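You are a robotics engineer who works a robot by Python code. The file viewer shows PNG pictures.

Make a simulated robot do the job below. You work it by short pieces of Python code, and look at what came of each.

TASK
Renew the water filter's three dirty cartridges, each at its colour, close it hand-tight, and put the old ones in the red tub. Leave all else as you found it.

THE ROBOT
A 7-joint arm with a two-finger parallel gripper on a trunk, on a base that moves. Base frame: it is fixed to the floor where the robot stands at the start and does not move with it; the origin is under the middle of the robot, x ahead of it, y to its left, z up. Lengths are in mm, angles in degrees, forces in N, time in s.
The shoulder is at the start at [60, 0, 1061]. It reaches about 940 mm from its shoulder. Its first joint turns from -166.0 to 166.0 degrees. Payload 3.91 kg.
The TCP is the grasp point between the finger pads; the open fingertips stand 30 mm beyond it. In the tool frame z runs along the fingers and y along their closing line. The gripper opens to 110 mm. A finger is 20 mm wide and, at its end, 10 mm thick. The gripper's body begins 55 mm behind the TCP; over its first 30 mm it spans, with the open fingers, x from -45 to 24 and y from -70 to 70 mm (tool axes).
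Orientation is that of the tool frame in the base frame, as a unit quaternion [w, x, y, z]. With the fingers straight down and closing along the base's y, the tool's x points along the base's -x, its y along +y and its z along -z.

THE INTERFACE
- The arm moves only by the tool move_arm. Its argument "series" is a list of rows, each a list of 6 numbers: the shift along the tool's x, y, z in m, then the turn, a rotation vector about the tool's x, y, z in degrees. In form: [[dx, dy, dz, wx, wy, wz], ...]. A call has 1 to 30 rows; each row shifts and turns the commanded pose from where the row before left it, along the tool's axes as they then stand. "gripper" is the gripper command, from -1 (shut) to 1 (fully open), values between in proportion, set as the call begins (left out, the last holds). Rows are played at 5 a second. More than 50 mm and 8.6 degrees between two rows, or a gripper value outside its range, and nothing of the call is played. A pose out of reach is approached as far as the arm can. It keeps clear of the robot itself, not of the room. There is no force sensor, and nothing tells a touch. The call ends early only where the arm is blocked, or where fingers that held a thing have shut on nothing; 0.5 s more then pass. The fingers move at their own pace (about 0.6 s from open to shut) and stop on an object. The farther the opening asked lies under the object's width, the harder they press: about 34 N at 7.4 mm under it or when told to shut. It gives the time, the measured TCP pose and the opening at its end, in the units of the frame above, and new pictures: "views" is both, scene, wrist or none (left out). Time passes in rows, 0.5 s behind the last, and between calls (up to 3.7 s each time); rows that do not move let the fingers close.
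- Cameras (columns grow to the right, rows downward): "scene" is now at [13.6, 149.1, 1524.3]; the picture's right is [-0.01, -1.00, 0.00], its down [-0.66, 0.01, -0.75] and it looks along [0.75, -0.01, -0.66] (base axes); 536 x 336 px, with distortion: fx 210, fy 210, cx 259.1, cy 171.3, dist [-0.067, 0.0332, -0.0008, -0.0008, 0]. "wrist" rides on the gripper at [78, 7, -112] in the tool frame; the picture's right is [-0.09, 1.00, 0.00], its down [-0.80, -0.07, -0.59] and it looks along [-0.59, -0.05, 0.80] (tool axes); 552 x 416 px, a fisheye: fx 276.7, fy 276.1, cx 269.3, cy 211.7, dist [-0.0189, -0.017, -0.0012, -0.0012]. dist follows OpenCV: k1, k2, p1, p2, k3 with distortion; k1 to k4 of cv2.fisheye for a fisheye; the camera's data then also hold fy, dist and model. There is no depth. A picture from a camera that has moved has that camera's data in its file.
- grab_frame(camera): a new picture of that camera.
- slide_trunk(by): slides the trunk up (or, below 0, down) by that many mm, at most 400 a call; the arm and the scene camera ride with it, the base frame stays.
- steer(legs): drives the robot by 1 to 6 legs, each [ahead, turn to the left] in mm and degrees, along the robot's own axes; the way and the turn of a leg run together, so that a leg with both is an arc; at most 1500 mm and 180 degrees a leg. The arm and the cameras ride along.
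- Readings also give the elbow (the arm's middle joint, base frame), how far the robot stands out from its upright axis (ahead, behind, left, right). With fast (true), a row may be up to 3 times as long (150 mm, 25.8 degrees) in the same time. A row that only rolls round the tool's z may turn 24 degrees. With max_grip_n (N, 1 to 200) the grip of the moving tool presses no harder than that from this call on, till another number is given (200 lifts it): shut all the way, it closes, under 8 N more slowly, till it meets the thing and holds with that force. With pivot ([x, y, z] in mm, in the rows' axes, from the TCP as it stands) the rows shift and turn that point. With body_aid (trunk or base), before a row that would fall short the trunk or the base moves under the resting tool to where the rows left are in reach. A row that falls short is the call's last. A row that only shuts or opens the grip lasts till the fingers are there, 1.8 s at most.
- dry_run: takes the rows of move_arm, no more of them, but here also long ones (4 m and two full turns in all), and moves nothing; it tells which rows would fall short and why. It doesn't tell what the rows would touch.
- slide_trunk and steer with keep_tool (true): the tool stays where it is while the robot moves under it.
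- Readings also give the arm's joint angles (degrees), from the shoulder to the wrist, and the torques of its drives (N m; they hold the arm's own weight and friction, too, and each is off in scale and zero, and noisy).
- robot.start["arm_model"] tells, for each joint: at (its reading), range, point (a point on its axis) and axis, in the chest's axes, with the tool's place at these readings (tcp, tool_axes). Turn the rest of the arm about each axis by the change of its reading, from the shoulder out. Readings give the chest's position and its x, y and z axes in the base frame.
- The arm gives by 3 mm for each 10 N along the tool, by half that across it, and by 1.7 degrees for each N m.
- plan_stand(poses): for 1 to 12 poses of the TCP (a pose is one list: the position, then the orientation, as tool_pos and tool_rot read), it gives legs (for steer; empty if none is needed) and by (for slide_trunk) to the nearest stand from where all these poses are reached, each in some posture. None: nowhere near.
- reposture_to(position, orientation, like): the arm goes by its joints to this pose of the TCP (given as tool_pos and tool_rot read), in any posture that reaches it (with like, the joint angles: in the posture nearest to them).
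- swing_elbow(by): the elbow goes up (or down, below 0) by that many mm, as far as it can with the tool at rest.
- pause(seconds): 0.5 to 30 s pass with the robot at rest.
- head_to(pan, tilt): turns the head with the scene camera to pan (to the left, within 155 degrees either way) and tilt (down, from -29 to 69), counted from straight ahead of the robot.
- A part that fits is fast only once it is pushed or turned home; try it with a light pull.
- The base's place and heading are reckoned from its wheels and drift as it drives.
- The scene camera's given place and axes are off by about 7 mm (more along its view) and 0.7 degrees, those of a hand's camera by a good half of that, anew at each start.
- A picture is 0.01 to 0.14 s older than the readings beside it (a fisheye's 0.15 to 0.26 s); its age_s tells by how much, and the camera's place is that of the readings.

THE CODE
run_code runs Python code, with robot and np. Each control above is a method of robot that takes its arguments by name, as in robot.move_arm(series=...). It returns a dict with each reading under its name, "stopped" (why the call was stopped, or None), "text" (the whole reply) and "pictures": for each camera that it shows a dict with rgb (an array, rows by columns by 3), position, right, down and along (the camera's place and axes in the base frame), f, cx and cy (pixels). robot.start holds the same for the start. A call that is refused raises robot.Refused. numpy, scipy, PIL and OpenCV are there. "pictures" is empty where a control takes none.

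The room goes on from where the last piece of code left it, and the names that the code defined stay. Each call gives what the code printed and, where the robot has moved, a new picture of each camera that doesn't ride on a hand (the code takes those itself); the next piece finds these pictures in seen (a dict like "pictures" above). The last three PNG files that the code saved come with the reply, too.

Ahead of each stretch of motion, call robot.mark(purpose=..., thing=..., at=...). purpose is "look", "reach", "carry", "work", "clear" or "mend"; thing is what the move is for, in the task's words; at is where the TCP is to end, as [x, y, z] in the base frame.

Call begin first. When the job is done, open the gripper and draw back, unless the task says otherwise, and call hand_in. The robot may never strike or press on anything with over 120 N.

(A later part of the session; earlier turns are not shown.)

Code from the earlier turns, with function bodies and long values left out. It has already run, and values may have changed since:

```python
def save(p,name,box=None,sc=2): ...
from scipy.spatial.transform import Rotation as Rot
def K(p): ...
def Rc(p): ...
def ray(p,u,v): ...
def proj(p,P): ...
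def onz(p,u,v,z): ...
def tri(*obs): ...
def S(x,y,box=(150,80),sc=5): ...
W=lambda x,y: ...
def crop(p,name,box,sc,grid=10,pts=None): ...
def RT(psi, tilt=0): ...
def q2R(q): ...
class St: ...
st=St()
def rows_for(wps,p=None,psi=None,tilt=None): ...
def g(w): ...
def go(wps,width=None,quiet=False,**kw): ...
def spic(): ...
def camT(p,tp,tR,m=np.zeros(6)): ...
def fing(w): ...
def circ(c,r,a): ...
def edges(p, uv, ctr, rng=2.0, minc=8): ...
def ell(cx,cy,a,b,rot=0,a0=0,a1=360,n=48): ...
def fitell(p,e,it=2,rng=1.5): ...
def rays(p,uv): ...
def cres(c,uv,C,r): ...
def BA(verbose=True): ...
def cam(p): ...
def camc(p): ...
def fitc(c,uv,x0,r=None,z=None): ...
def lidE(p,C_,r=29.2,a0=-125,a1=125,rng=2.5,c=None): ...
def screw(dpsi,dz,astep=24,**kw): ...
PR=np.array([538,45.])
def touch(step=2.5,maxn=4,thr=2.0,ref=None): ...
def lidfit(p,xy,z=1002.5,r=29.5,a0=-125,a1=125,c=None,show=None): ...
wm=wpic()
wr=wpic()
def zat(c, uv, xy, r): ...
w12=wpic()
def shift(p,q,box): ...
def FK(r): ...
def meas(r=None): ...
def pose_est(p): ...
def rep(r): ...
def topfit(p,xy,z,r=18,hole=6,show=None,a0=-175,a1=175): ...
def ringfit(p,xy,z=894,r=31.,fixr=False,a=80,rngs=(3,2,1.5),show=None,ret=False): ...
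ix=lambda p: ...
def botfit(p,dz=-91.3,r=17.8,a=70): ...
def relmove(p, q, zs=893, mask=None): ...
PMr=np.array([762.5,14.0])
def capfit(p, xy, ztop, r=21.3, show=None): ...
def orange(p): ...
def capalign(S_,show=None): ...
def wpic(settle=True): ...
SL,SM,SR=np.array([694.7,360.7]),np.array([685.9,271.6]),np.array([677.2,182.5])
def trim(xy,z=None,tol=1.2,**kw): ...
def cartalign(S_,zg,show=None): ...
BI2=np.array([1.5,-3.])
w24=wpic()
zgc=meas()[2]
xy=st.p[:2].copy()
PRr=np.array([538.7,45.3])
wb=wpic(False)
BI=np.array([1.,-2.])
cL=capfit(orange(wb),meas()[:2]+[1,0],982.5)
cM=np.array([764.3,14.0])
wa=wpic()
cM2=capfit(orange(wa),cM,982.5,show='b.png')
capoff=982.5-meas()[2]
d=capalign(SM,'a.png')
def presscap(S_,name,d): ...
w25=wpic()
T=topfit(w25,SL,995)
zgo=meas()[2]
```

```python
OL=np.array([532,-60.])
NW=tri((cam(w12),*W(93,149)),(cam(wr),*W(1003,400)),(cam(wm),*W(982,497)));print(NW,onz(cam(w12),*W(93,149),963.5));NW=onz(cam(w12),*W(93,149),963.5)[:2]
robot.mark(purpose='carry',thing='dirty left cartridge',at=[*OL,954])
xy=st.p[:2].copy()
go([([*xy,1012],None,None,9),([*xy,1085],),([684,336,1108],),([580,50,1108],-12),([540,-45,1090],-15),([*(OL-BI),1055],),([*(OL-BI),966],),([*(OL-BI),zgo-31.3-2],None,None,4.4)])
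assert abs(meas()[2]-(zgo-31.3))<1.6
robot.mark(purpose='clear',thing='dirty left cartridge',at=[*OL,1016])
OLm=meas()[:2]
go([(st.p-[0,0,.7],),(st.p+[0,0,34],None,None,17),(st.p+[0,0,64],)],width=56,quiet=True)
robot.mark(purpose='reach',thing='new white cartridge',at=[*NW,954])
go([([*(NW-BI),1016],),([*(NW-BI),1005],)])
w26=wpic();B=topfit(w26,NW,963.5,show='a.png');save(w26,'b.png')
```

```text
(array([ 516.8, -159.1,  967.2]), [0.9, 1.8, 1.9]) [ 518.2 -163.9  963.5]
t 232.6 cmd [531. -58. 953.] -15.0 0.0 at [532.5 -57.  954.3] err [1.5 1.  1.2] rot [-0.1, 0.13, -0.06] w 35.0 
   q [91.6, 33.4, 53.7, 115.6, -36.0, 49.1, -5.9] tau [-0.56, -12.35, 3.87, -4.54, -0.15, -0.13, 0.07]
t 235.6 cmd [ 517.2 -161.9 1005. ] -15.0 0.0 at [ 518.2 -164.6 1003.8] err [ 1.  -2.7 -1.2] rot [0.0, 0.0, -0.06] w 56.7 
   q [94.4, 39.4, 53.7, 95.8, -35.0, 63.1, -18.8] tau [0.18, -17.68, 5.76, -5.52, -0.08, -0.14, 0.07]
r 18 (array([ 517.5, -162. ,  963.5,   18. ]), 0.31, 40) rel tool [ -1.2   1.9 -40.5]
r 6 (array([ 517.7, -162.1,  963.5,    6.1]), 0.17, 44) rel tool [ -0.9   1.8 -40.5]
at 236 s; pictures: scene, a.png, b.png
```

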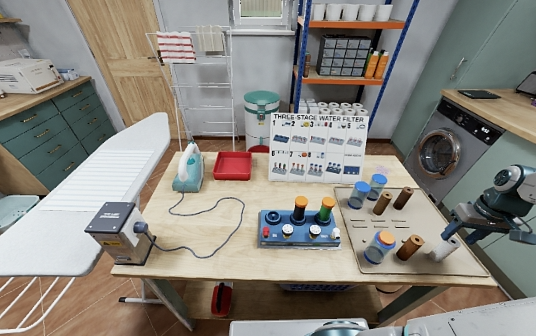

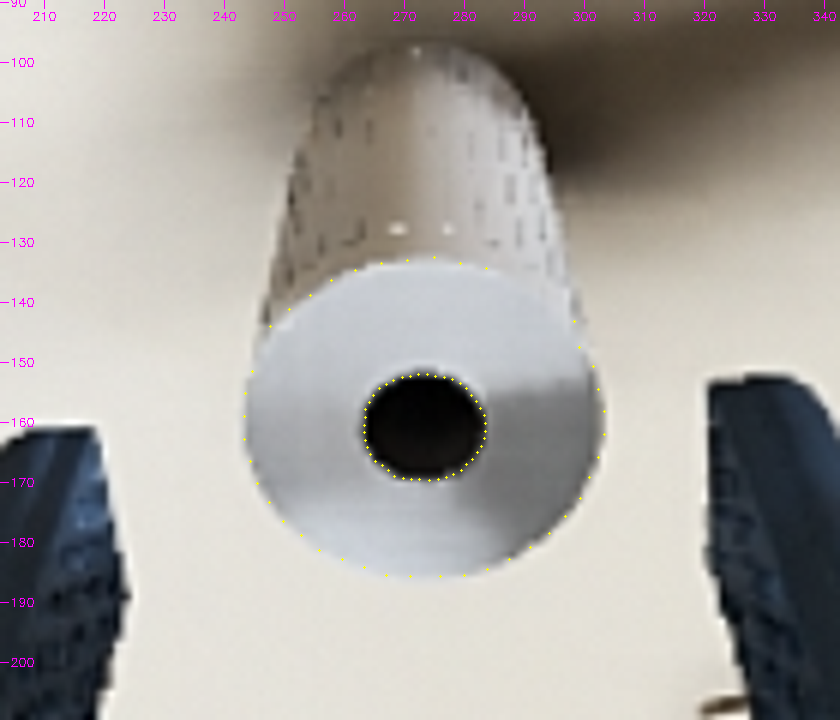

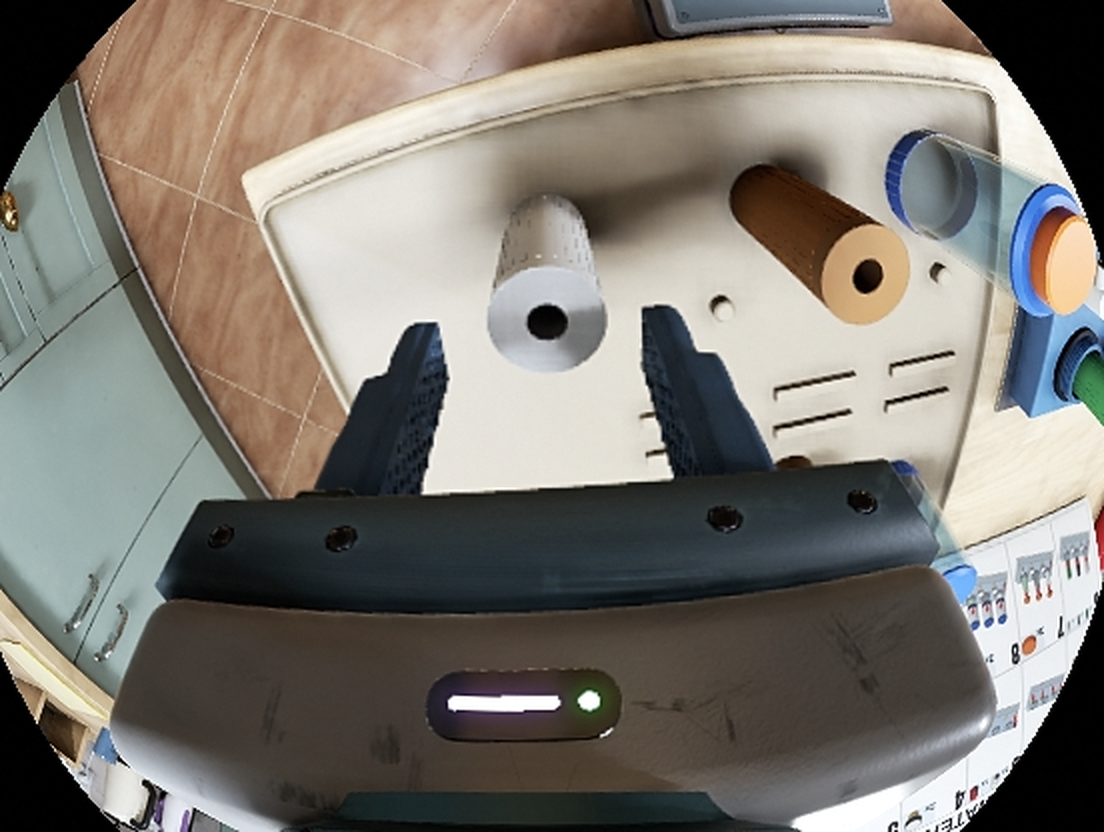

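```python
OLm=topfit(w26,OLm,963.5)[:2]
d=B[:2]-pose_est(w26)[0][:2]
go([([*(st.p[:2]+d),990],),([*(st.p[:2]+d),958],None,None,16)],quiet=True)
trim(B,954,quiet=True)
go([(None,)],width=0);zgW=meas()[2]
SL=np.array([695.3,360.6])
robot.mark(purpose='carry',thing='new white cartridge',at=[*SL,986])
go([(st.p+[0,0,20],),([519,-158,1045],),([530,-128,1088],),([590,40,1110],-10),([686,336,1110],-6),([*(SL-BI),1088],),([*(SL-BI),1030],None,None,30),([*(SL-BI),1012],)])
d=cartalign(SL,zgW,'b.png')
```

```text
r 18 (array([532.2, -56.7, 963.5,  18.1]), 0.21, 42) rel tool [ 13.5 107.2 -40.5]
r 6 (array([532.3, -56.7, 963.5,   6.1]), 0.11, 44) rel tool [ 13.6 107.2 -40.5]
t 238.6 cmd [ 517.8 -159.3  954. ] -15.0 0.0 at [ 517.6 -161.7  954.9] err [-0.2 -2.4  0.9] rot [-0.1, 0.13, -0.06] w 35.1 
   q [92.3, 42.3, 49.9, 99.0, -38.0, 56.9, -16.4] tau [-0.26, -17.76, 5.4, -5.11, -0.02, -0.09, 0.05]
t 243.1 cmd [ 694.3  362.6 1012. ] -6.0 0.0 at [ 696.5  362.6 1011.9] err [ 2.2  0.  -0.1] rot [0.23, 0.1, -0.3] w 35.1 
   q [36.5, 28.4, 61.2, 113.4, -30.0, 55.9, 42.2] tau [-0.85, -12.54, 4.22, -5.73, -0.06, -0.13, 0.08]
ring (array([695.4, 361. , 895. ,  29.7]), 0.15, 44) bottom (array([-0.6,  0.3]), (0.22, 44)) d [-0.1 -1.8]
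at 244 s; pictures: scene, b.png
```

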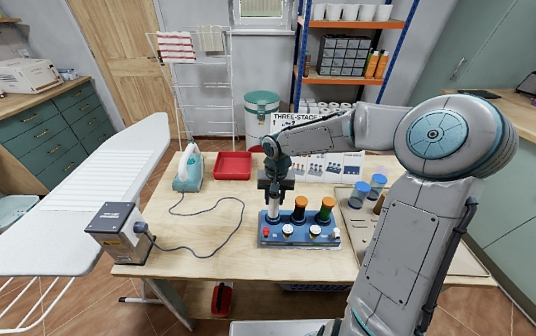

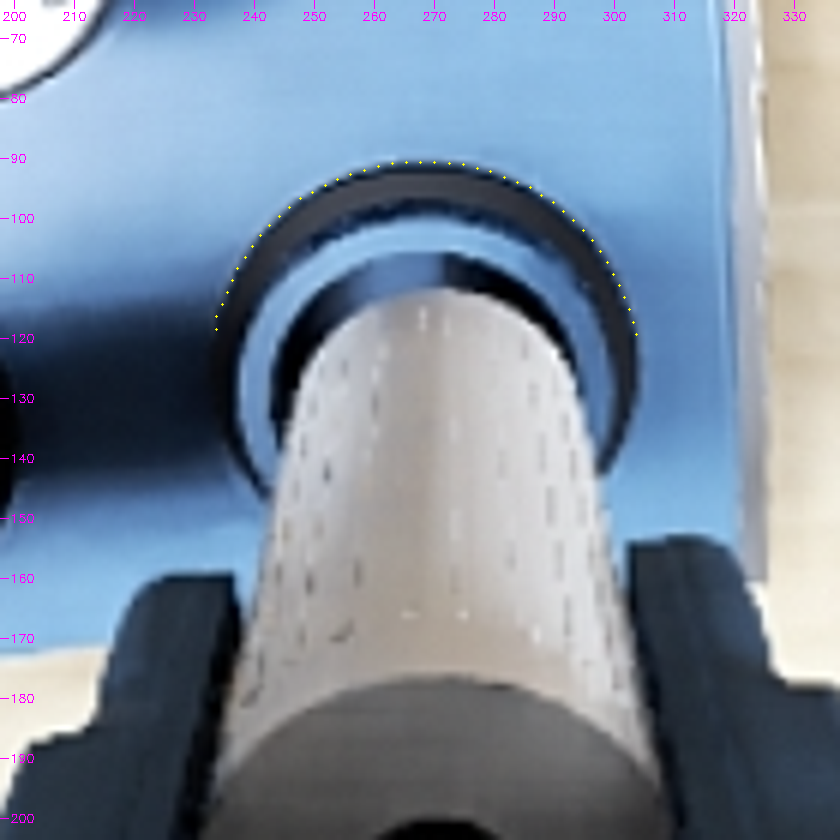

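```python
xy=st.p[:2]+d*.8
go([([*xy,1008],),([*xy,994],None,None,4.7)])
assert meas()[2]-st.p[2]<3.5
robot.mark(purpose='work',thing='new white cartridge',at=[*SL,986])
go([([*xy,977],None,None,3.5)])
assert meas()[2]<987
go([([*xy,983],None,None,7)],quiet=True)
robot.mark(purpose='clear',thing='new white cartridge',at=[*SL,1046])
go([(None,),([*xy,1015],None,None,17),([*xy,1048],)],width=57,quiet=True)
robot.mark(purpose='reach',thing='cap of the left cartridge',at=[*cL,1003])
go([([550,70,1046],13),([*(cL-BI),1032],15),([*(cL-BI),1010],None,None,12)])
wa=wpic();cL2=capfit(orange(wa),cL,982.5,show='b.png');assert np.linalg.norm(cL2-cL)<3
trim(cL2,st.p[2]+1003.2-meas()[2],quiet=True)
go([(None,)],width=0)
capoff=982.5-meas()[2]
robot.mark(purpose='carry',thing='cap of the left cartridge',at=[*SL,1018])
go([(st.p+[0,0,15],),([546,60,1050],13),([*(SL-BI),1052],-6),([*(SL-BI),1036],)])
d=capalign(SL,'a.png')
```

```text
t 244.6 cmd [694.2 361.1 994. ] -6.0 0.0 at [695.5 360.4 993.5] err [ 1.2 -0.7 -0.5] rot [0.23, 0.1, -0.19] w 35.1 
   q [35.1, 29.7, 59.2, 114.7, -31.7, 53.6, 43.3] tau [-0.1, -13.18, 4.68, -5.69, 0.0, -0.11, 0.03]
t 245.8 cmd [694.2 361.1 977. ] -6.0 0.0 at [696.3 360.8 984.9] err [ 2.1 -0.3  7.9] rot [-0.11, 0.01, -0.07] w 35.1 
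   q [33.9, 30.5, 57.9, 115.0, -32.8, 52.5, 44.1] tau [-0.16, -5.96, 0.43, -0.28, -0.32, -0.02, 0.05]
t 250.5 cmd [ 537.6   46.4 1010. ] 15.0 0.0 at [ 536.7   42.7 1008.4] err [-0.9 -3.6 -1.6] rot [-0.13, 0.1, -0.18] w 57.3 
   q [104.4, 26.9, 78.2, 125.6, -33.6, 53.6, -24.2] tau [0.11, -8.97, 4.65, -5.63, 0.06, -0.09, 0.06]
cap [538.7  43.5] rel [1.7 0.8] 0.58 21 44
t 252.4 cmd [ 539.5   47.2 1004.7] 15.0 0.0 at [ 539.7   44.4 1004.4] err [ 0.2 -2.8 -0.3] rot [-0.13, 0.1, -0.18] w 42.1 
   q [103.0, 27.2, 77.2, 125.7, -34.1, 53.0, -23.4] tau [-0.2, -8.77, 4.54, -5.47, 0.0, -0.08, 0.03]
t 255.1 cmd [ 694.3  362.6 1036. ] -6.0 0.0 at [ 696.2  359.  1036.2] err [ 1.9 -3.6  0.2] rot [0.11, -0.12, -0.19] w 42.1 
   q [38.1, 26.0, 62.5, 111.7, -26.9, 58.6, 39.4] tau [0.28, -12.07, 4.65, -6.17, 0.09, 0.04, -0.01]
cap [695.6 358.5] rel [-0.8  0. ] 0.32 22 43
cap [695.3 358.4] rel [-1.1 -0.1] 0.71 22 40
(array([695.2, 359.8, 895. ,  29.7]), 0.16, 44) d [-0.1  1.8]
at 256 s; pictures: scene, b.png, a.png
```

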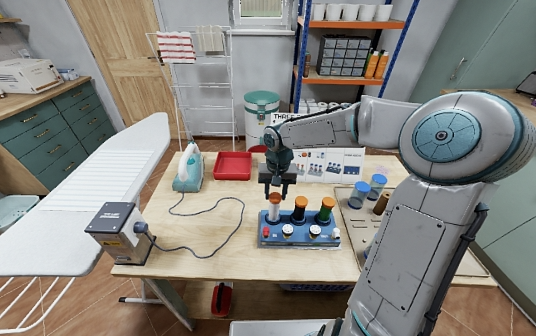

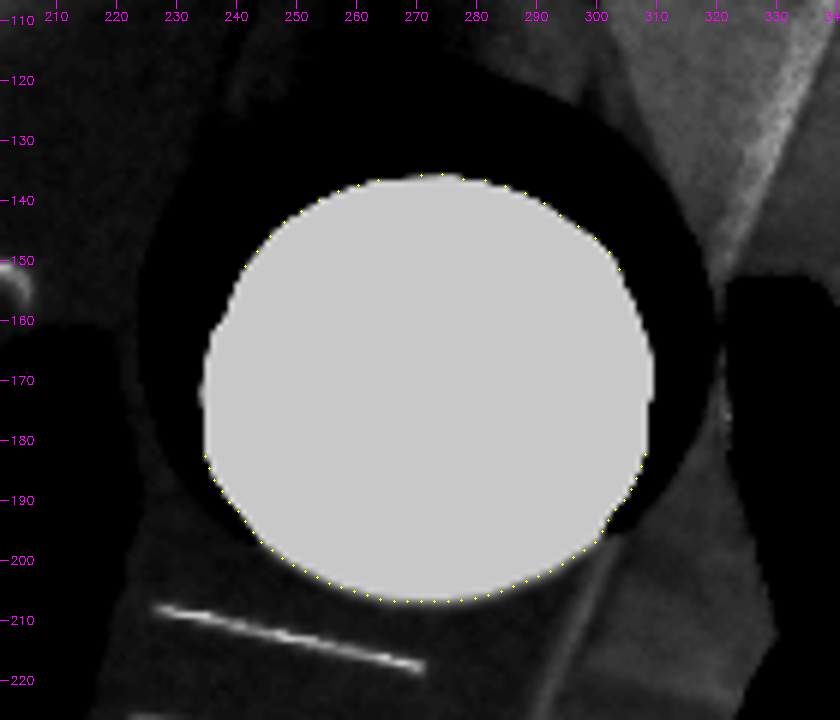

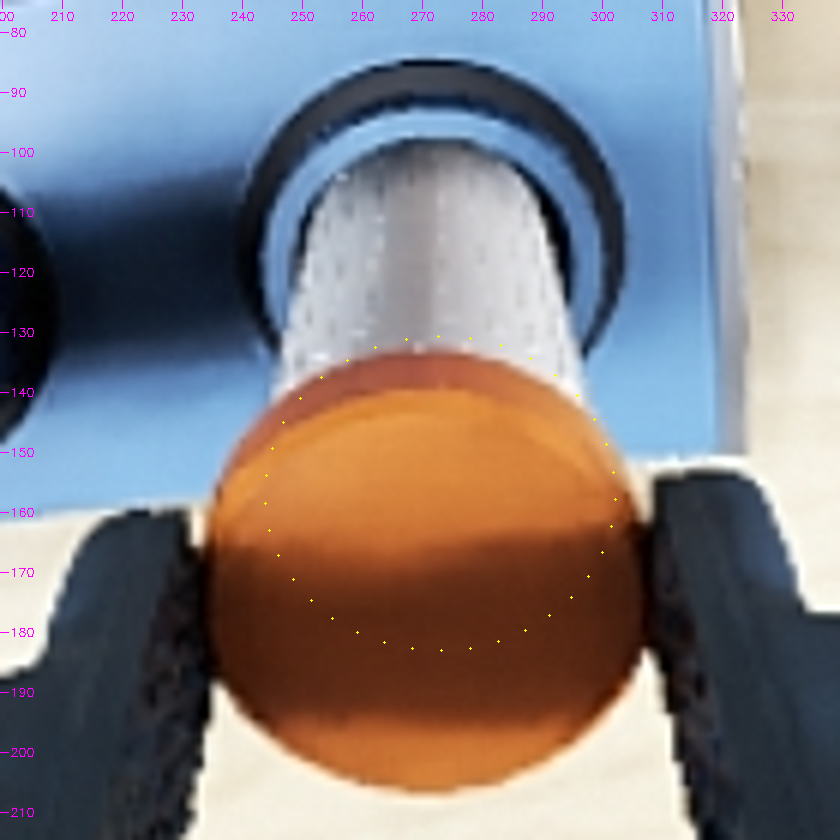

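```python
presscap(SL,'cap of the left cartridge',d)
w27=wpic()
for S_ in(SL,SM,SR): capfit(w27,S_,998);print(ringfit(w27,S_,895,29.7,fixr=True))
PLr=np.array([800.3,-75.5])
robot.mark(purpose='reach',thing='left filter housing',at=[*PLr,956])
go([([790,-40,1048],27),([*(PLr-BI),1030],30),([*(PLr-BI),1015],)],width=72)
w28=wpic();Cc,e=lidfit(w28,PLr,z=967,r=29.3,a0=-175,a1=175,c=cam(w28),show='b.png')
save(w27,'a.png');save(w28,'c.png')
```

```text
t 256.6 cmd [ 694.2  363.8 1022. ] -6.0 0.0 at [ 696.8  361.5 1022.4] err [ 2.6 -2.4  0.4] rot [0.11, -0.01, -0.19] w 42.1 
   q [36.6, 27.1, 61.0, 112.6, -28.2, 56.9, 40.6] tau [-0.08, -12.4, 4.45, -5.94, 0.03, -0.11, 0.03]
t 257.5 cmd [ 694.2  363.8 1012. ] -6.0 0.0 at [ 696.7  361.7 1019.4] err [ 2.5 -2.2  7.4] rot [-0.13, -0.34, -0.19] w 42.1 
   q [35.9, 27.1, 60.4, 112.9, -28.8, 56.2, 41.2] tau [-1.63, -4.97, 2.13, 0.4, 0.58, -0.28, 0.1]
cap [696.  361.3] rel [ 0.6 -2.6] 0.54 22 44
(array([695.9, 360.8, 895. ,  29.7]), 0.16, 44)
cap [687.3 272.4] rel [ -8.1 -91.5] 0.37 22 43
(array([687.1, 271.8, 895. ,  29.7]), 0.19, 44)
cap [677.1 182.6] rel [ -18.2 -181.3] 0.25 22 44
(array([678.4, 182.6, 895. ,  29.7]), 0.19, 35)
t 262.6 cmd [ 799.3  -73.5 1015. ] 30.0 0.0 at [ 802.4  -74.2 1015.1] err [ 3.1 -0.7  0.1] rot [0.03, -0.11, -0.34] w 72.1 
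   q [55.5, 58.9, 57.7, 59.3, -46.9, 82.4, -41.6] tau [-0.01, -23.84, 6.46, -4.96, 0.0, -0.2, 0.08]
fixed z (array([799.7, -75.6, 967. ,  29.3]), 0.51, 44) free z [800.  -75.5 966.2  29.3] by readings [799.7 -75.6 967.   29.3]
at 263 s; pictures: scene, b.png, a.png, c.png
```

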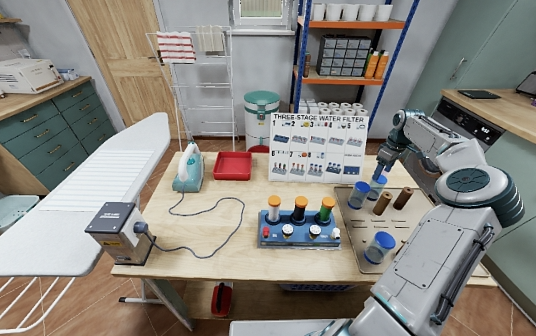

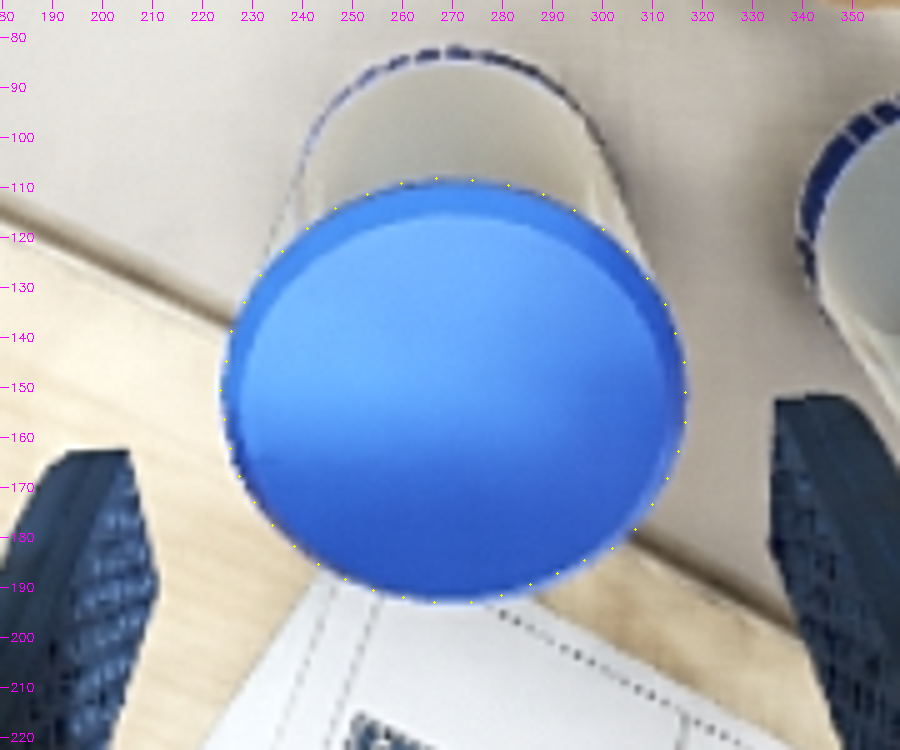

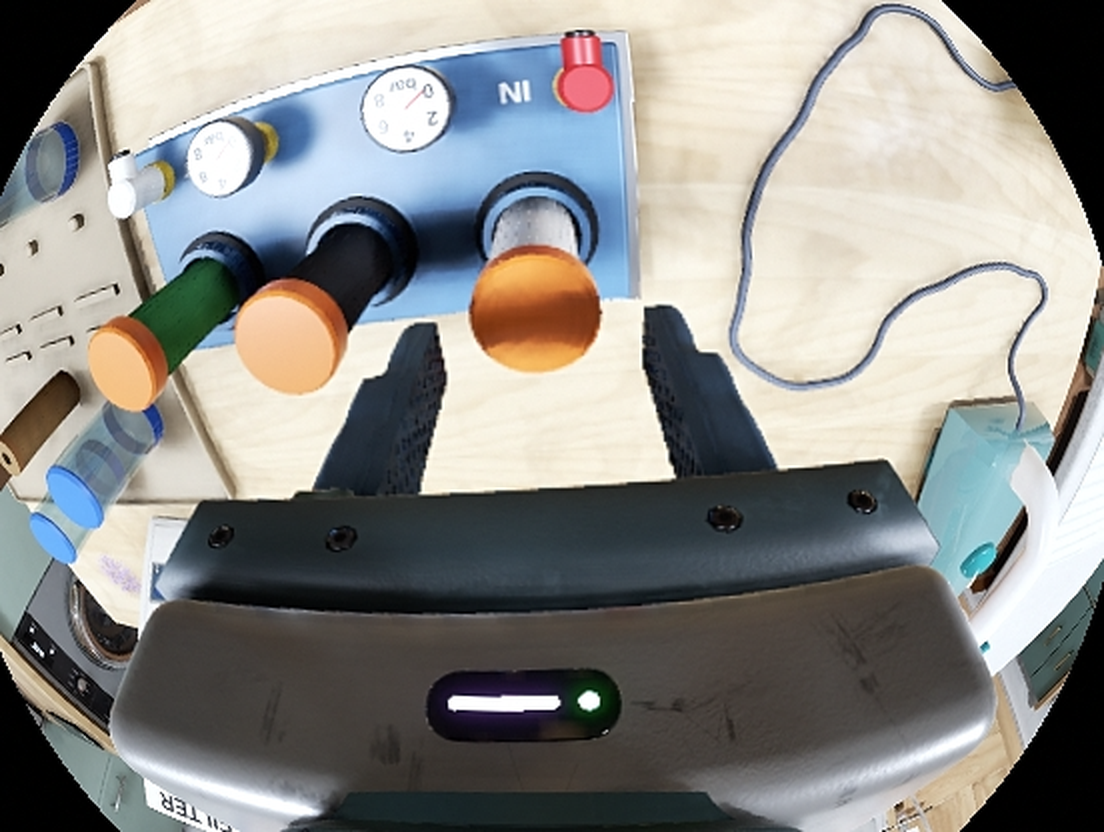

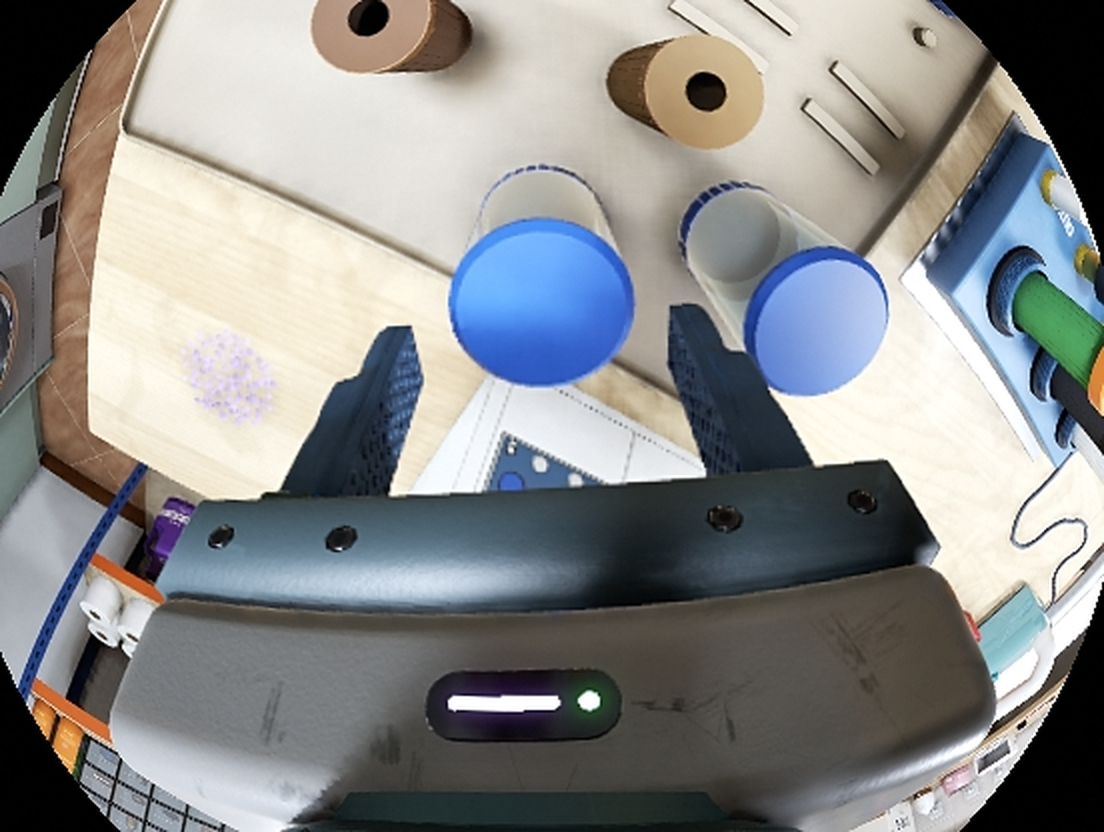

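```python
def grab_housing(p,Cc):
    d=Cc[:2]-pose_est(p)[0][:2];assert np.linalg.norm(d)<7
    go([([*(st.p[:2]+d*.8),1000],),([*(st.p[:2]+d*.8),960],None,None,20)],quiet=True)
    trim(Cc,st.p[2]+955.3-meas()[2],quiet=True)
    go([(None,)],width=0);return meas()[2]
zgh=grab_housing(w28,Cc)
robot.mark(purpose='carry',thing='left filter housing',at=[*SL,1000])
wps=[(st.p+[0,0,20],),([799,-74,1040],46),([795,-60,1090],63),([765,80,1122],113),([*(SL-BI),1122],206),([*(SL-BI),1102],214)]
t=robot.dry_run(series=rows_for(wps)[0])['text'];print(t);assert 'every row' in t
go(wps)
def housalign(S_,show=None,a=80):
    p=wpic();tp=pose_est(p)[0];f=ringfit(p,S_,895,29.7,fixr=True,show=show,rngs=(2.5,2,1.5),a=a)
    L_,e=lidfit(p,tp[:2],z=tp[2]+966.7-zgh,r=29.3,a0=-70,a1=70,c=cam(p))
    d=f[0][:2]-L_[:2];print('ring',f,'lid rel',L_[:2]-tp[:2],'d',d,'by readings',S_-tp[:2]);return d
d=housalign(SL,'a.png')
```

```text
t 265.7 cmd [799.8 -73.4 955.5] 30.0 0.0 at [800.2 -75.1 955.8] err [ 0.4 -1.7  0.3] rot [0.03, -0.11, -0.34] w 57.9 
   q [56.3, 61.6, 55.0, 64.1, -48.0, 75.6, -40.0] tau [-0.42, -23.2, 6.66, -4.76, 0.06, 0.01, 0.0]
every row is in reach
t 271.2 cmd [ 694.3  362.6 1102. ] 214.0 0.0 at [ 697.1  363.7 1103.1] err [2.8 1.1 1.1] rot [0.3, 0.21, -0.39] w 57.9 
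   q [47.2, 55.1, 101.2, 105.2, -53.2, 90.2, -155.5] tau [-0.14, -14.59, 8.49, -4.44, -0.02, -0.13, 0.08]
fixed z (array([ 698.5,  363.2, 1114.6,   29.3]), 0.44, 42) free z [ 698.3  363.2 1114.    29.3] by readings [ 698.5  363.2 1114.6   29.3]
ring (array([695.5, 361.3, 895. ,  29.7]), 0.13, 44) lid rel [0.5 0.2] d [-3. -2.] by readings [-2.8 -2.5]
at 272 s; pictures: scene, a.png
```

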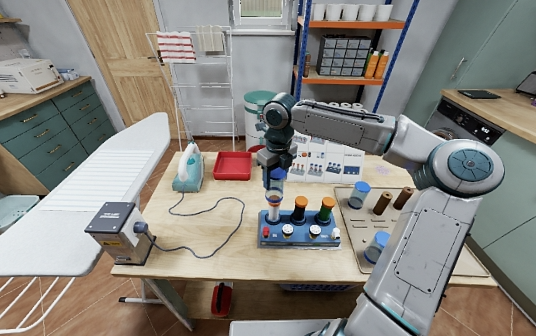

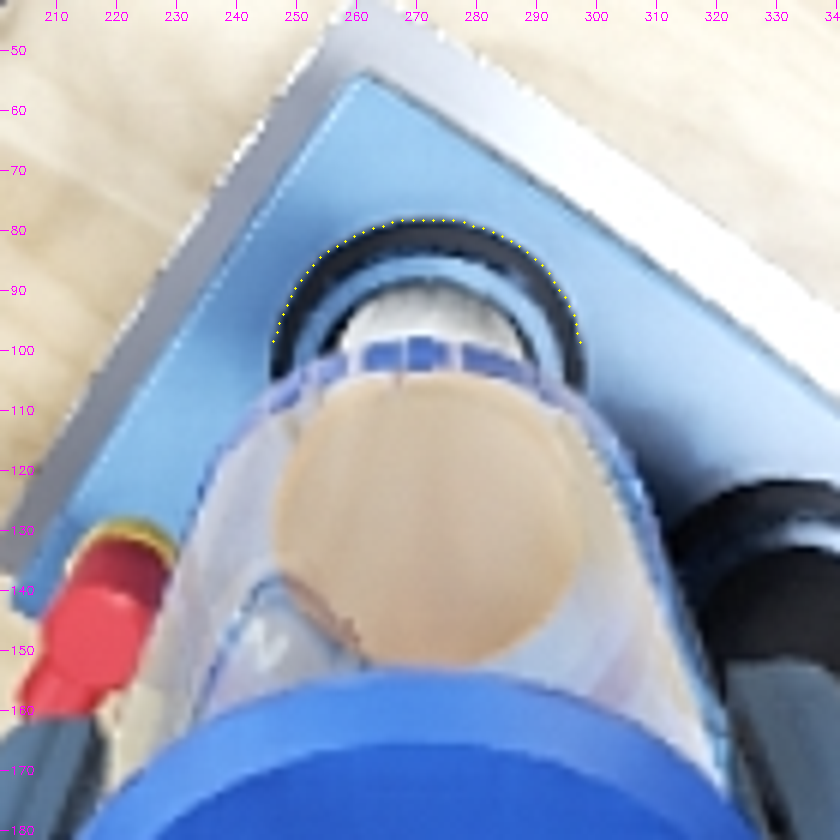

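```python
def lower_housing(S_,d):
    xy=st.p[:2]+d*.85
    go([([*xy,1096],),([*xy,1076],None,None,10),([*xy,1050],None,None,13)])
    assert meas()[2]-st.p[2]<4
    xy=st.p[:2]+(S_-meas()[:2])*.7
    go([([*xy,1011],None,None,13)])
    return housalign(S_,'a.png',a=60)
d=lower_housing(SL,d)
```

```text
t 273.1 cmd [ 691.7  360.9 1050. ] 214.0 0.0 at [ 692.8  358.8 1050.3] err [ 1.  -2.2  0.3] rot [0.19, 0.18, -0.03] w 57.9 
   q [48.1, 57.8, 97.3, 111.1, -57.2, 84.7, -153.9] tau [0.17, -14.68, 8.88, -3.81, 0.0, -0.14, -0.01]
t 274.4 cmd [ 693.5  362.2 1011. ] 214.0 0.0 at [ 695.3  360.9 1011.7] err [ 1.8 -1.4  0.7] rot [0.19, 0.18, -0.03] w 57.9 
   q [46.7, 60.3, 93.5, 113.5, -61.0, 81.4, -151.9] tau [-0.39, -14.55, 8.69, -3.54, -0.11, -0.18, 0.05]
fixed z (array([ 696.3,  361.1, 1022.1,   29.3]), 0.46, 41) free z [ 696.   361.  1021.3   29.3] by readings [ 696.3  361.1 1022.1   29.3]
ring (array([695.2, 361.2, 895. ,  29.7]), 0.11, 44) lid rel [0.5 0.2] d [-1.1  0.1] by readings [-0.5 -0.3]
at 275 s; pictures: scene, a.png
```

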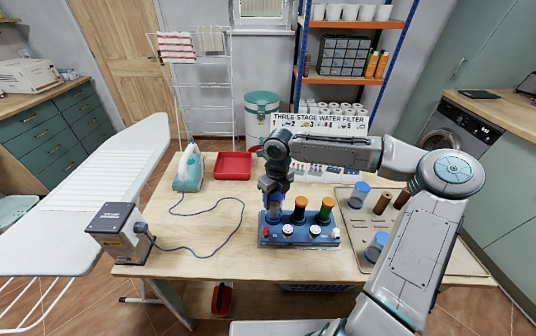

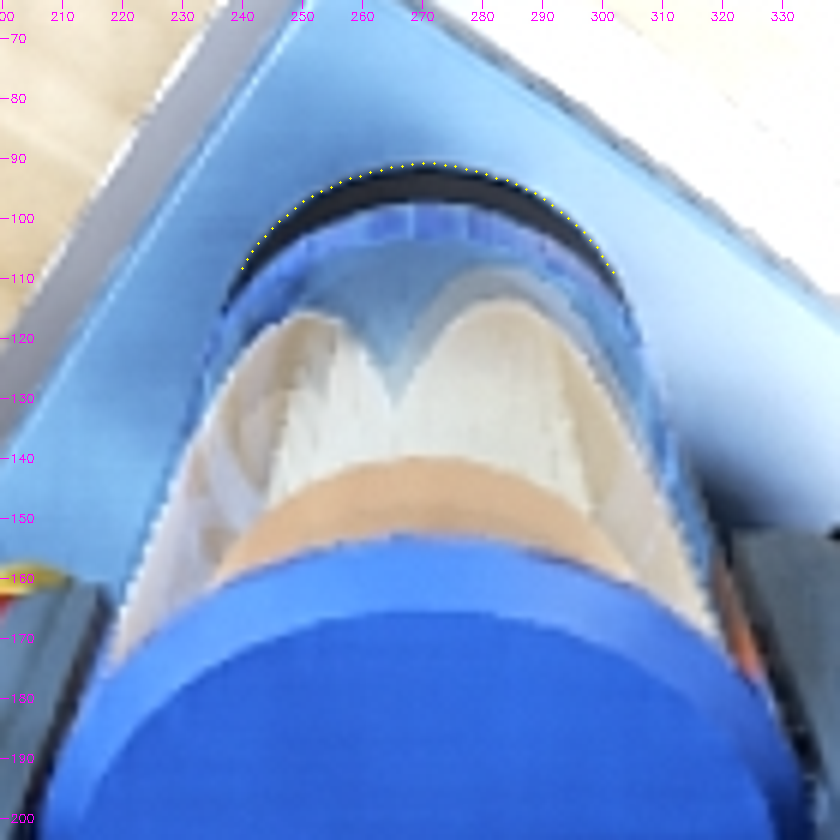

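```python
robot.mark(purpose='work',thing='left filter housing',at=[*SL,992])
xy=st.p[:2]+d*.6
go([([*xy,1007],),([*xy,997.5],None,None,3.2)])
assert meas()[2]<1004
go([(st.p-[0,0,.2],st.psi-20,0,None,10),(st.p-[0,0,1],st.psi-116,0,None,24)])
assert abs(st.r['joint torques'][6])<.25
screw(-246,-2)
wb=wpic(False);crop(wb,'b.png',(150,20,400,270),4)
```

```text
t 276.0 cmd [692.8 362.3 997.5] 214.0 0.0 at [ 695.   361.  1001.2] err [ 2.2 -1.2  3.7] rot [0.11, 0.03, -0.03] w 57.9 
   q [46.5, 60.8, 92.3, 114.4, -62.1, 80.3, -151.4] tau [0.23, -13.56, 5.07, -0.78, 0.43, 0.73, 0.08]
t 277.6 cmd [692.8 362.3 996.5] 98.0 0.0 at [695.  361.3 999.6] err [ 2.2 -1.   3.1] rot [0.25, -0.06, 0.28] w 57.9 
   q [43.7, 40.1, 75.2, 114.6, -44.7, 61.9, -49.6] tau [0.97, -12.38, 3.7, -2.27, -0.15, 0.98, 0.06]
t 280.3 cmd [692.8 362.3 994.5] -148.0 0.0 at [695.1 361.6 997.7] err [ 2.3 -0.7  3.2] rot [0.05, 0.25, -0.2] w 57.9 
   q [4.0, 18.8, 19.0, 114.4, -8.0, 48.3, 164.1] tau [0.48, -11.19, 0.04, -3.89, -0.27, -0.01, 0.08]
at 280 s; pictures: scene, b.png
```

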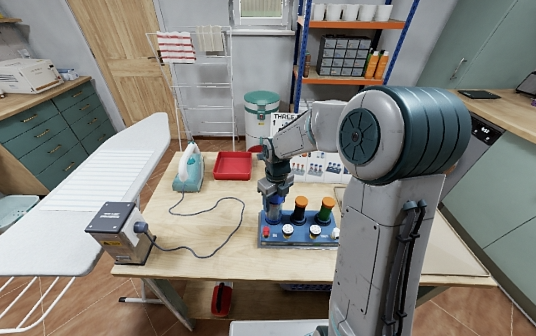

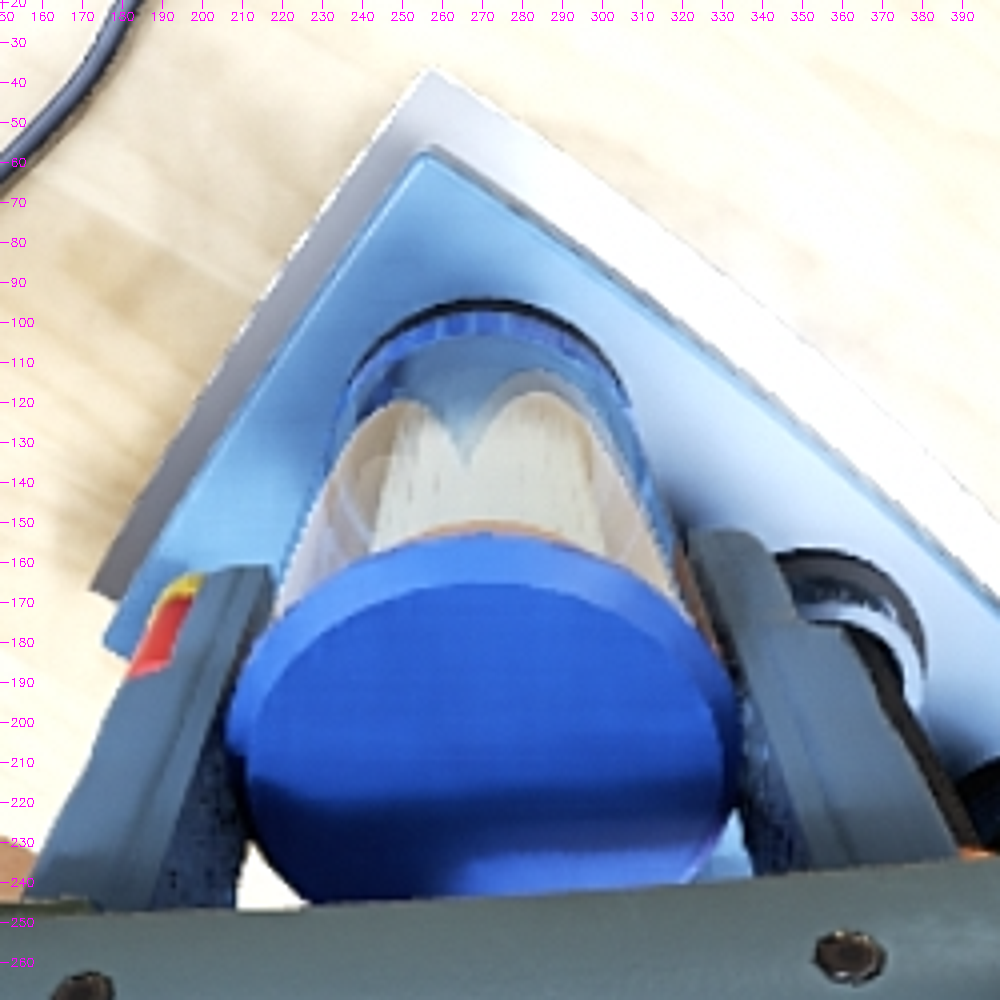

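```python
def regrip(psi,z):
    wps=[(None,),([*st.p[:2],z],psi,0,None,24)]
    t=robot.dry_run(series=rows_for(wps)[0])['text'];assert 'every row' in t,t
    go(wps,width=70,quiet=True);go([(None,)],width=0)
def tq():
    return st.r['joint torques'][6]-.04,Rot.from_matrix(Rot.from_matrix([q2R(st.r['tool_rot']),FK(st.r)[1]]).mean().as_matrix()@RT(st.psi).T).as_rotvec(degrees=True)[2]
regrip(220,997)
screw(-366,-3)
regrip(220,994)
screw(-324,-2.7)
th=722-366-324
while tq()[0]<.15 and th>-12:
    screw(-5,-.04,quiet=True);th-=5;print(th,st.psi,np.round(tq(),2).tolist(),meas())
```

```text
t 285.4 cmd [692.8 362.3 997. ] 220.0 0.0 at [694.1 360.7 997.9] err [ 1.2 -1.5  0.9] rot [-0.18, -0.19, -0.23] w 58.4 
   q [46.5, 61.7, 92.7, 114.9, -63.2, 80.7, -156.4] tau [-0.27, -15.45, 8.9, -3.27, -0.1, -0.06, 0.11]
t 289.2 cmd [692.8 362.3 994. ] -146.0 0.0 at [694.1 360.  994.9] err [ 1.3 -2.3  0.9] rot [-0.22, -0.07, -0.17] w 58.4 
   q [3.3, 18.7, 18.1, 115.0, -8.1, 47.4, 162.1] tau [-0.37, -14.35, 1.61, -6.18, 0.05, -0.24, 0.11]
t 294.2 cmd [692.8 362.3 994. ] 220.0 0.0 at [694.4 360.1 995.5] err [ 1.6 -2.1  1.5] rot [0.04, -0.11, -0.01] w 58.2 
   q [46.5, 61.6, 92.3, 114.9, -63.1, 80.2, -156.7] tau [-0.16, -14.97, 8.74, -3.16, -0.06, -0.1, 0.03]
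t 297.4 cmd [692.8 362.3 991.3] -104.0 0.0 at [695.3 359.9 992.9] err [ 2.5 -2.4  1.6] rot [-0.23, 0.11, -0.22] w 58.2 
   q [11.0, 20.1, 27.3, 114.9, -12.5, 47.8, 124.2] tau [0.86, -14.59, 0.36, -5.99, -0.4, -0.08, 0.03]
27 -109.0 [0.05, -0.17] [695.1 360.2 992.5]
22 -114.0 [0.0, -0.15] [695.1 360.3 992.7]
17 -119.0 [0.04, -0.24] [695.1 360.1 992.8]
12 -124.0 [0.06, -0.09] [695.  360.  992.7]
7 -129.0 [0.06, 0.09] [695.  360.  992.6]
2 -134.0 [0.18, 0.16] [694.8 360.  992.4]
at 301 s; pictures: scene
```

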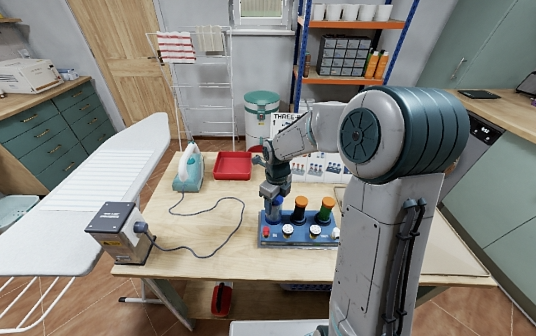

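```python
while tq()[0]<.42 and st.psi>-149:
    screw(-2,0,quiet=True);th-=2;print(th,st.psi,np.round(tq(),2).tolist(),meas(),st.r['joint angles'][6])
```

```text
0 -136.0 [0.1, 0.5] [694.8 360.3 992.7] 152.3
-2 -138.0 [0.4, 0.43] [694.8 360.1 992.4] 155.2
-4 -140.0 [0.52, 1.15] [694.7 360.3 992.2] 156.3
at 302 s; pictures: scene
```

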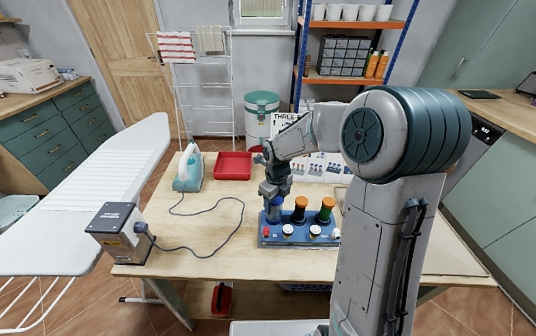

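```python
st.r=robot.pause(seconds=.5);print(np.round(tq(),2).tolist())
for i in range(3):
    if tq()[0]>.7: break
    screw(-1.5,0,quiet=True);th-=1.5;print(th,st.psi,np.round(tq(),2).tolist(),meas(),st.r['joint angles'][6])
wb=wpic();print(np.round(tq(),2).tolist());crop(wb,'b.png',(150,20,400,270),4)
lidfit(wb,SL,z=1002.5,r=29.3,a0=-70,a1=70,c=cam(wb));
```

```text
[0.62, 0.72]
-5.5 -141.5 [0.65, 1.35] [694.8 360.1 992.5] 157.4
-7.0 -143.0 [0.68, 1.63] [694.8 360.4 992.4] 158.5
-8.5 -144.5 [1.22, 2.06] [694.9 360.5 992.1] 159.6
[1.19, 1.8]
fixed z (array([ 696. ,  361.3, 1002.5,   29.3]), 0.41, 42) free z [ 695.7  361.1 1001.7   29.3] by readings [ 696.   361.3 1002.5   29.3]
at 304 s; pictures: scene, b.png
```

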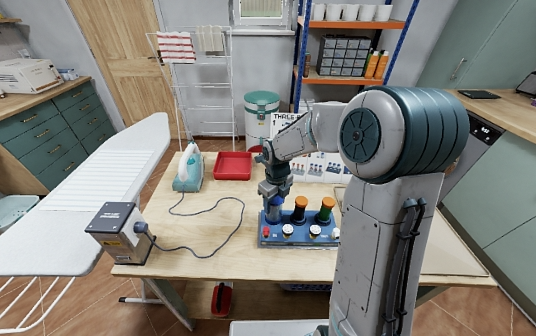

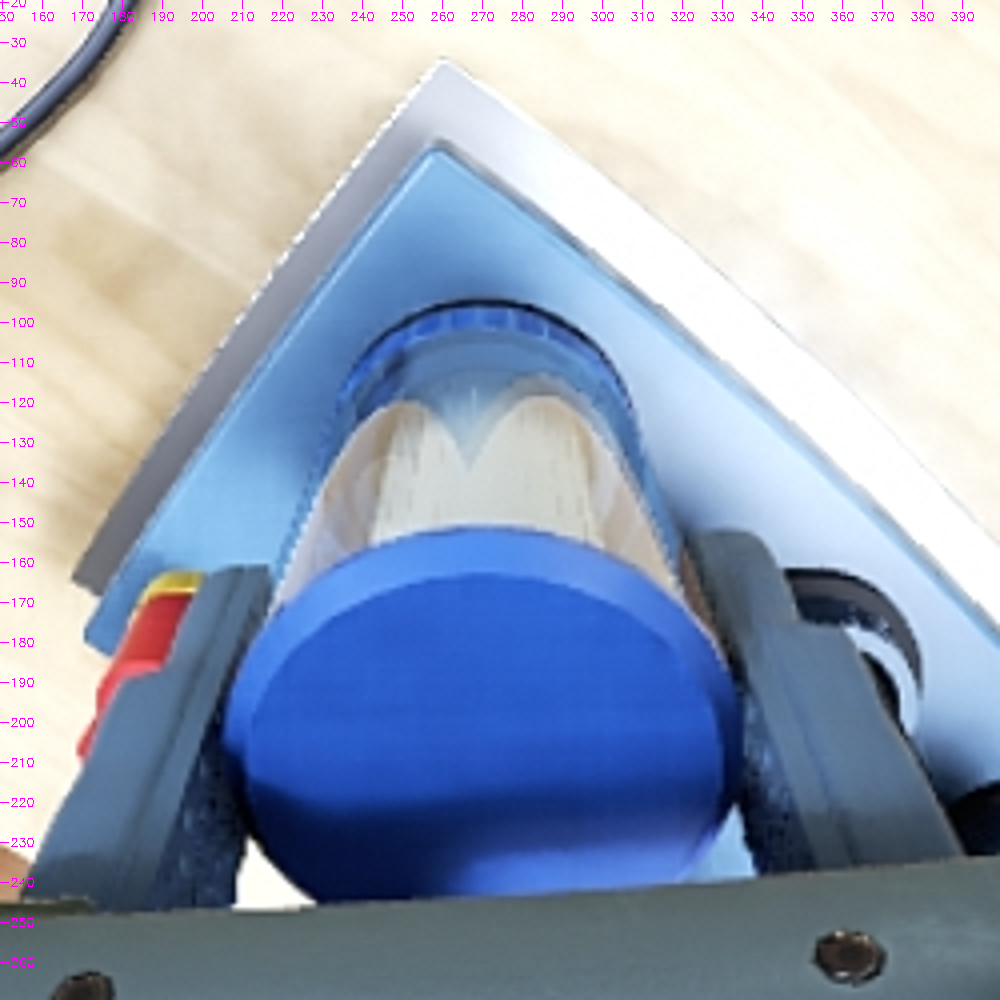

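```python
robot.mark(purpose='clear',thing='left filter housing',at=[*SL,1058])
go([(None,),([*st.p[:2],1058],-125,0,22)],width=71,quiet=True)
robot.mark(purpose='reach',thing='middle filter housing',at=[*PMr,956])
go([([752,50,1058],0),([*(PMr-BI),1035],14),([*(PMr-BI),1015],20)])
w29=wpic();Cc,e=lidfit(w29,PMr-[1,0],z=967,r=29.3,a0=-175,a1=175,c=cam(w29),show='b.png')
assert np.linalg.norm(Cc[:2]-PMr)<4 and len(e)>30
zgh=grab_housing(w29,Cc)
SM=np.array([686.1,271.7])
robot.mark(purpose='carry',thing='middle filter housing',at=[*SM,1000])
wps=[(st.p+[0,0,20],),([760,17,1040],45),([755,30,1095],70),([738,95,1122],112),([*(SM-BI),1122],192),([*(SM-BI),1102],200)]
t=robot.dry_run(series=rows_for(wps)[0])['text'];print(t);assert 'every row' in t
go(wps)
d=housalign(SM,'a.png')
```

```text
t 309.9 cmd [ 761.5   16.  1015. ] 20.0 0.0 at [ 763.2   15.  1013.9] err [ 1.7 -1.  -1.1] rot [0.21, 0.15, 0.15] w 71.2 
   q [50.5, 39.9, 38.7, 83.7, -26.1, 65.7, -31.0] tau [-0.56, -20.09, 4.34, -6.59, -0.06, -0.02, 0.07]
fixed z (array([761.3,  13.5, 967. ,  29.3]), 0.45, 44) free z [761.6  13.6 966.1  29.3] by readings [761.3  13.5 967.   29.3]
t 312.9 cmd [760.1  14.7 955.8] 20.0 0.0 at [761.1  13.6 956.8] err [ 1.1 -1.1  1.1] rot [0.11, 0.02, -0.08] w 57.9 
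   q [50.5, 44.0, 37.7, 87.3, -29.7, 59.1, -28.4] tau [-0.21, -20.2, 4.71, -5.99, 0.03, -0.09, 0.02]
every row is in reach
t 318.0 cmd [ 685.1  273.7 1102. ] 200.0 0.0 at [ 687.3  271.2 1101.8] err [ 2.2 -2.5 -0.2] rot [-0.13, 0.09, 0.04] w 57.9 
   q [64.1, 40.9, 93.2, 108.1, -41.8, 78.6, -163.1] tau [0.17, -12.23, 7.23, -5.71, 0.07, -0.16, 0.08]
fixed z (array([ 687.4,  271.7, 1111.1,   29.3]), 0.35, 40) free z [ 686.9  271.6 1109.7   29.3] by readings [ 687.4  271.7 1111.1   29.3]
ring (array([685.7, 272.8, 895. ,  29.7]), 0.15, 44) lid rel [-0.1 -0. ] d [-1.7  1.1] by readings [-1.4 -0.1]
at 318 s; pictures: scene, b.png, a.png
```

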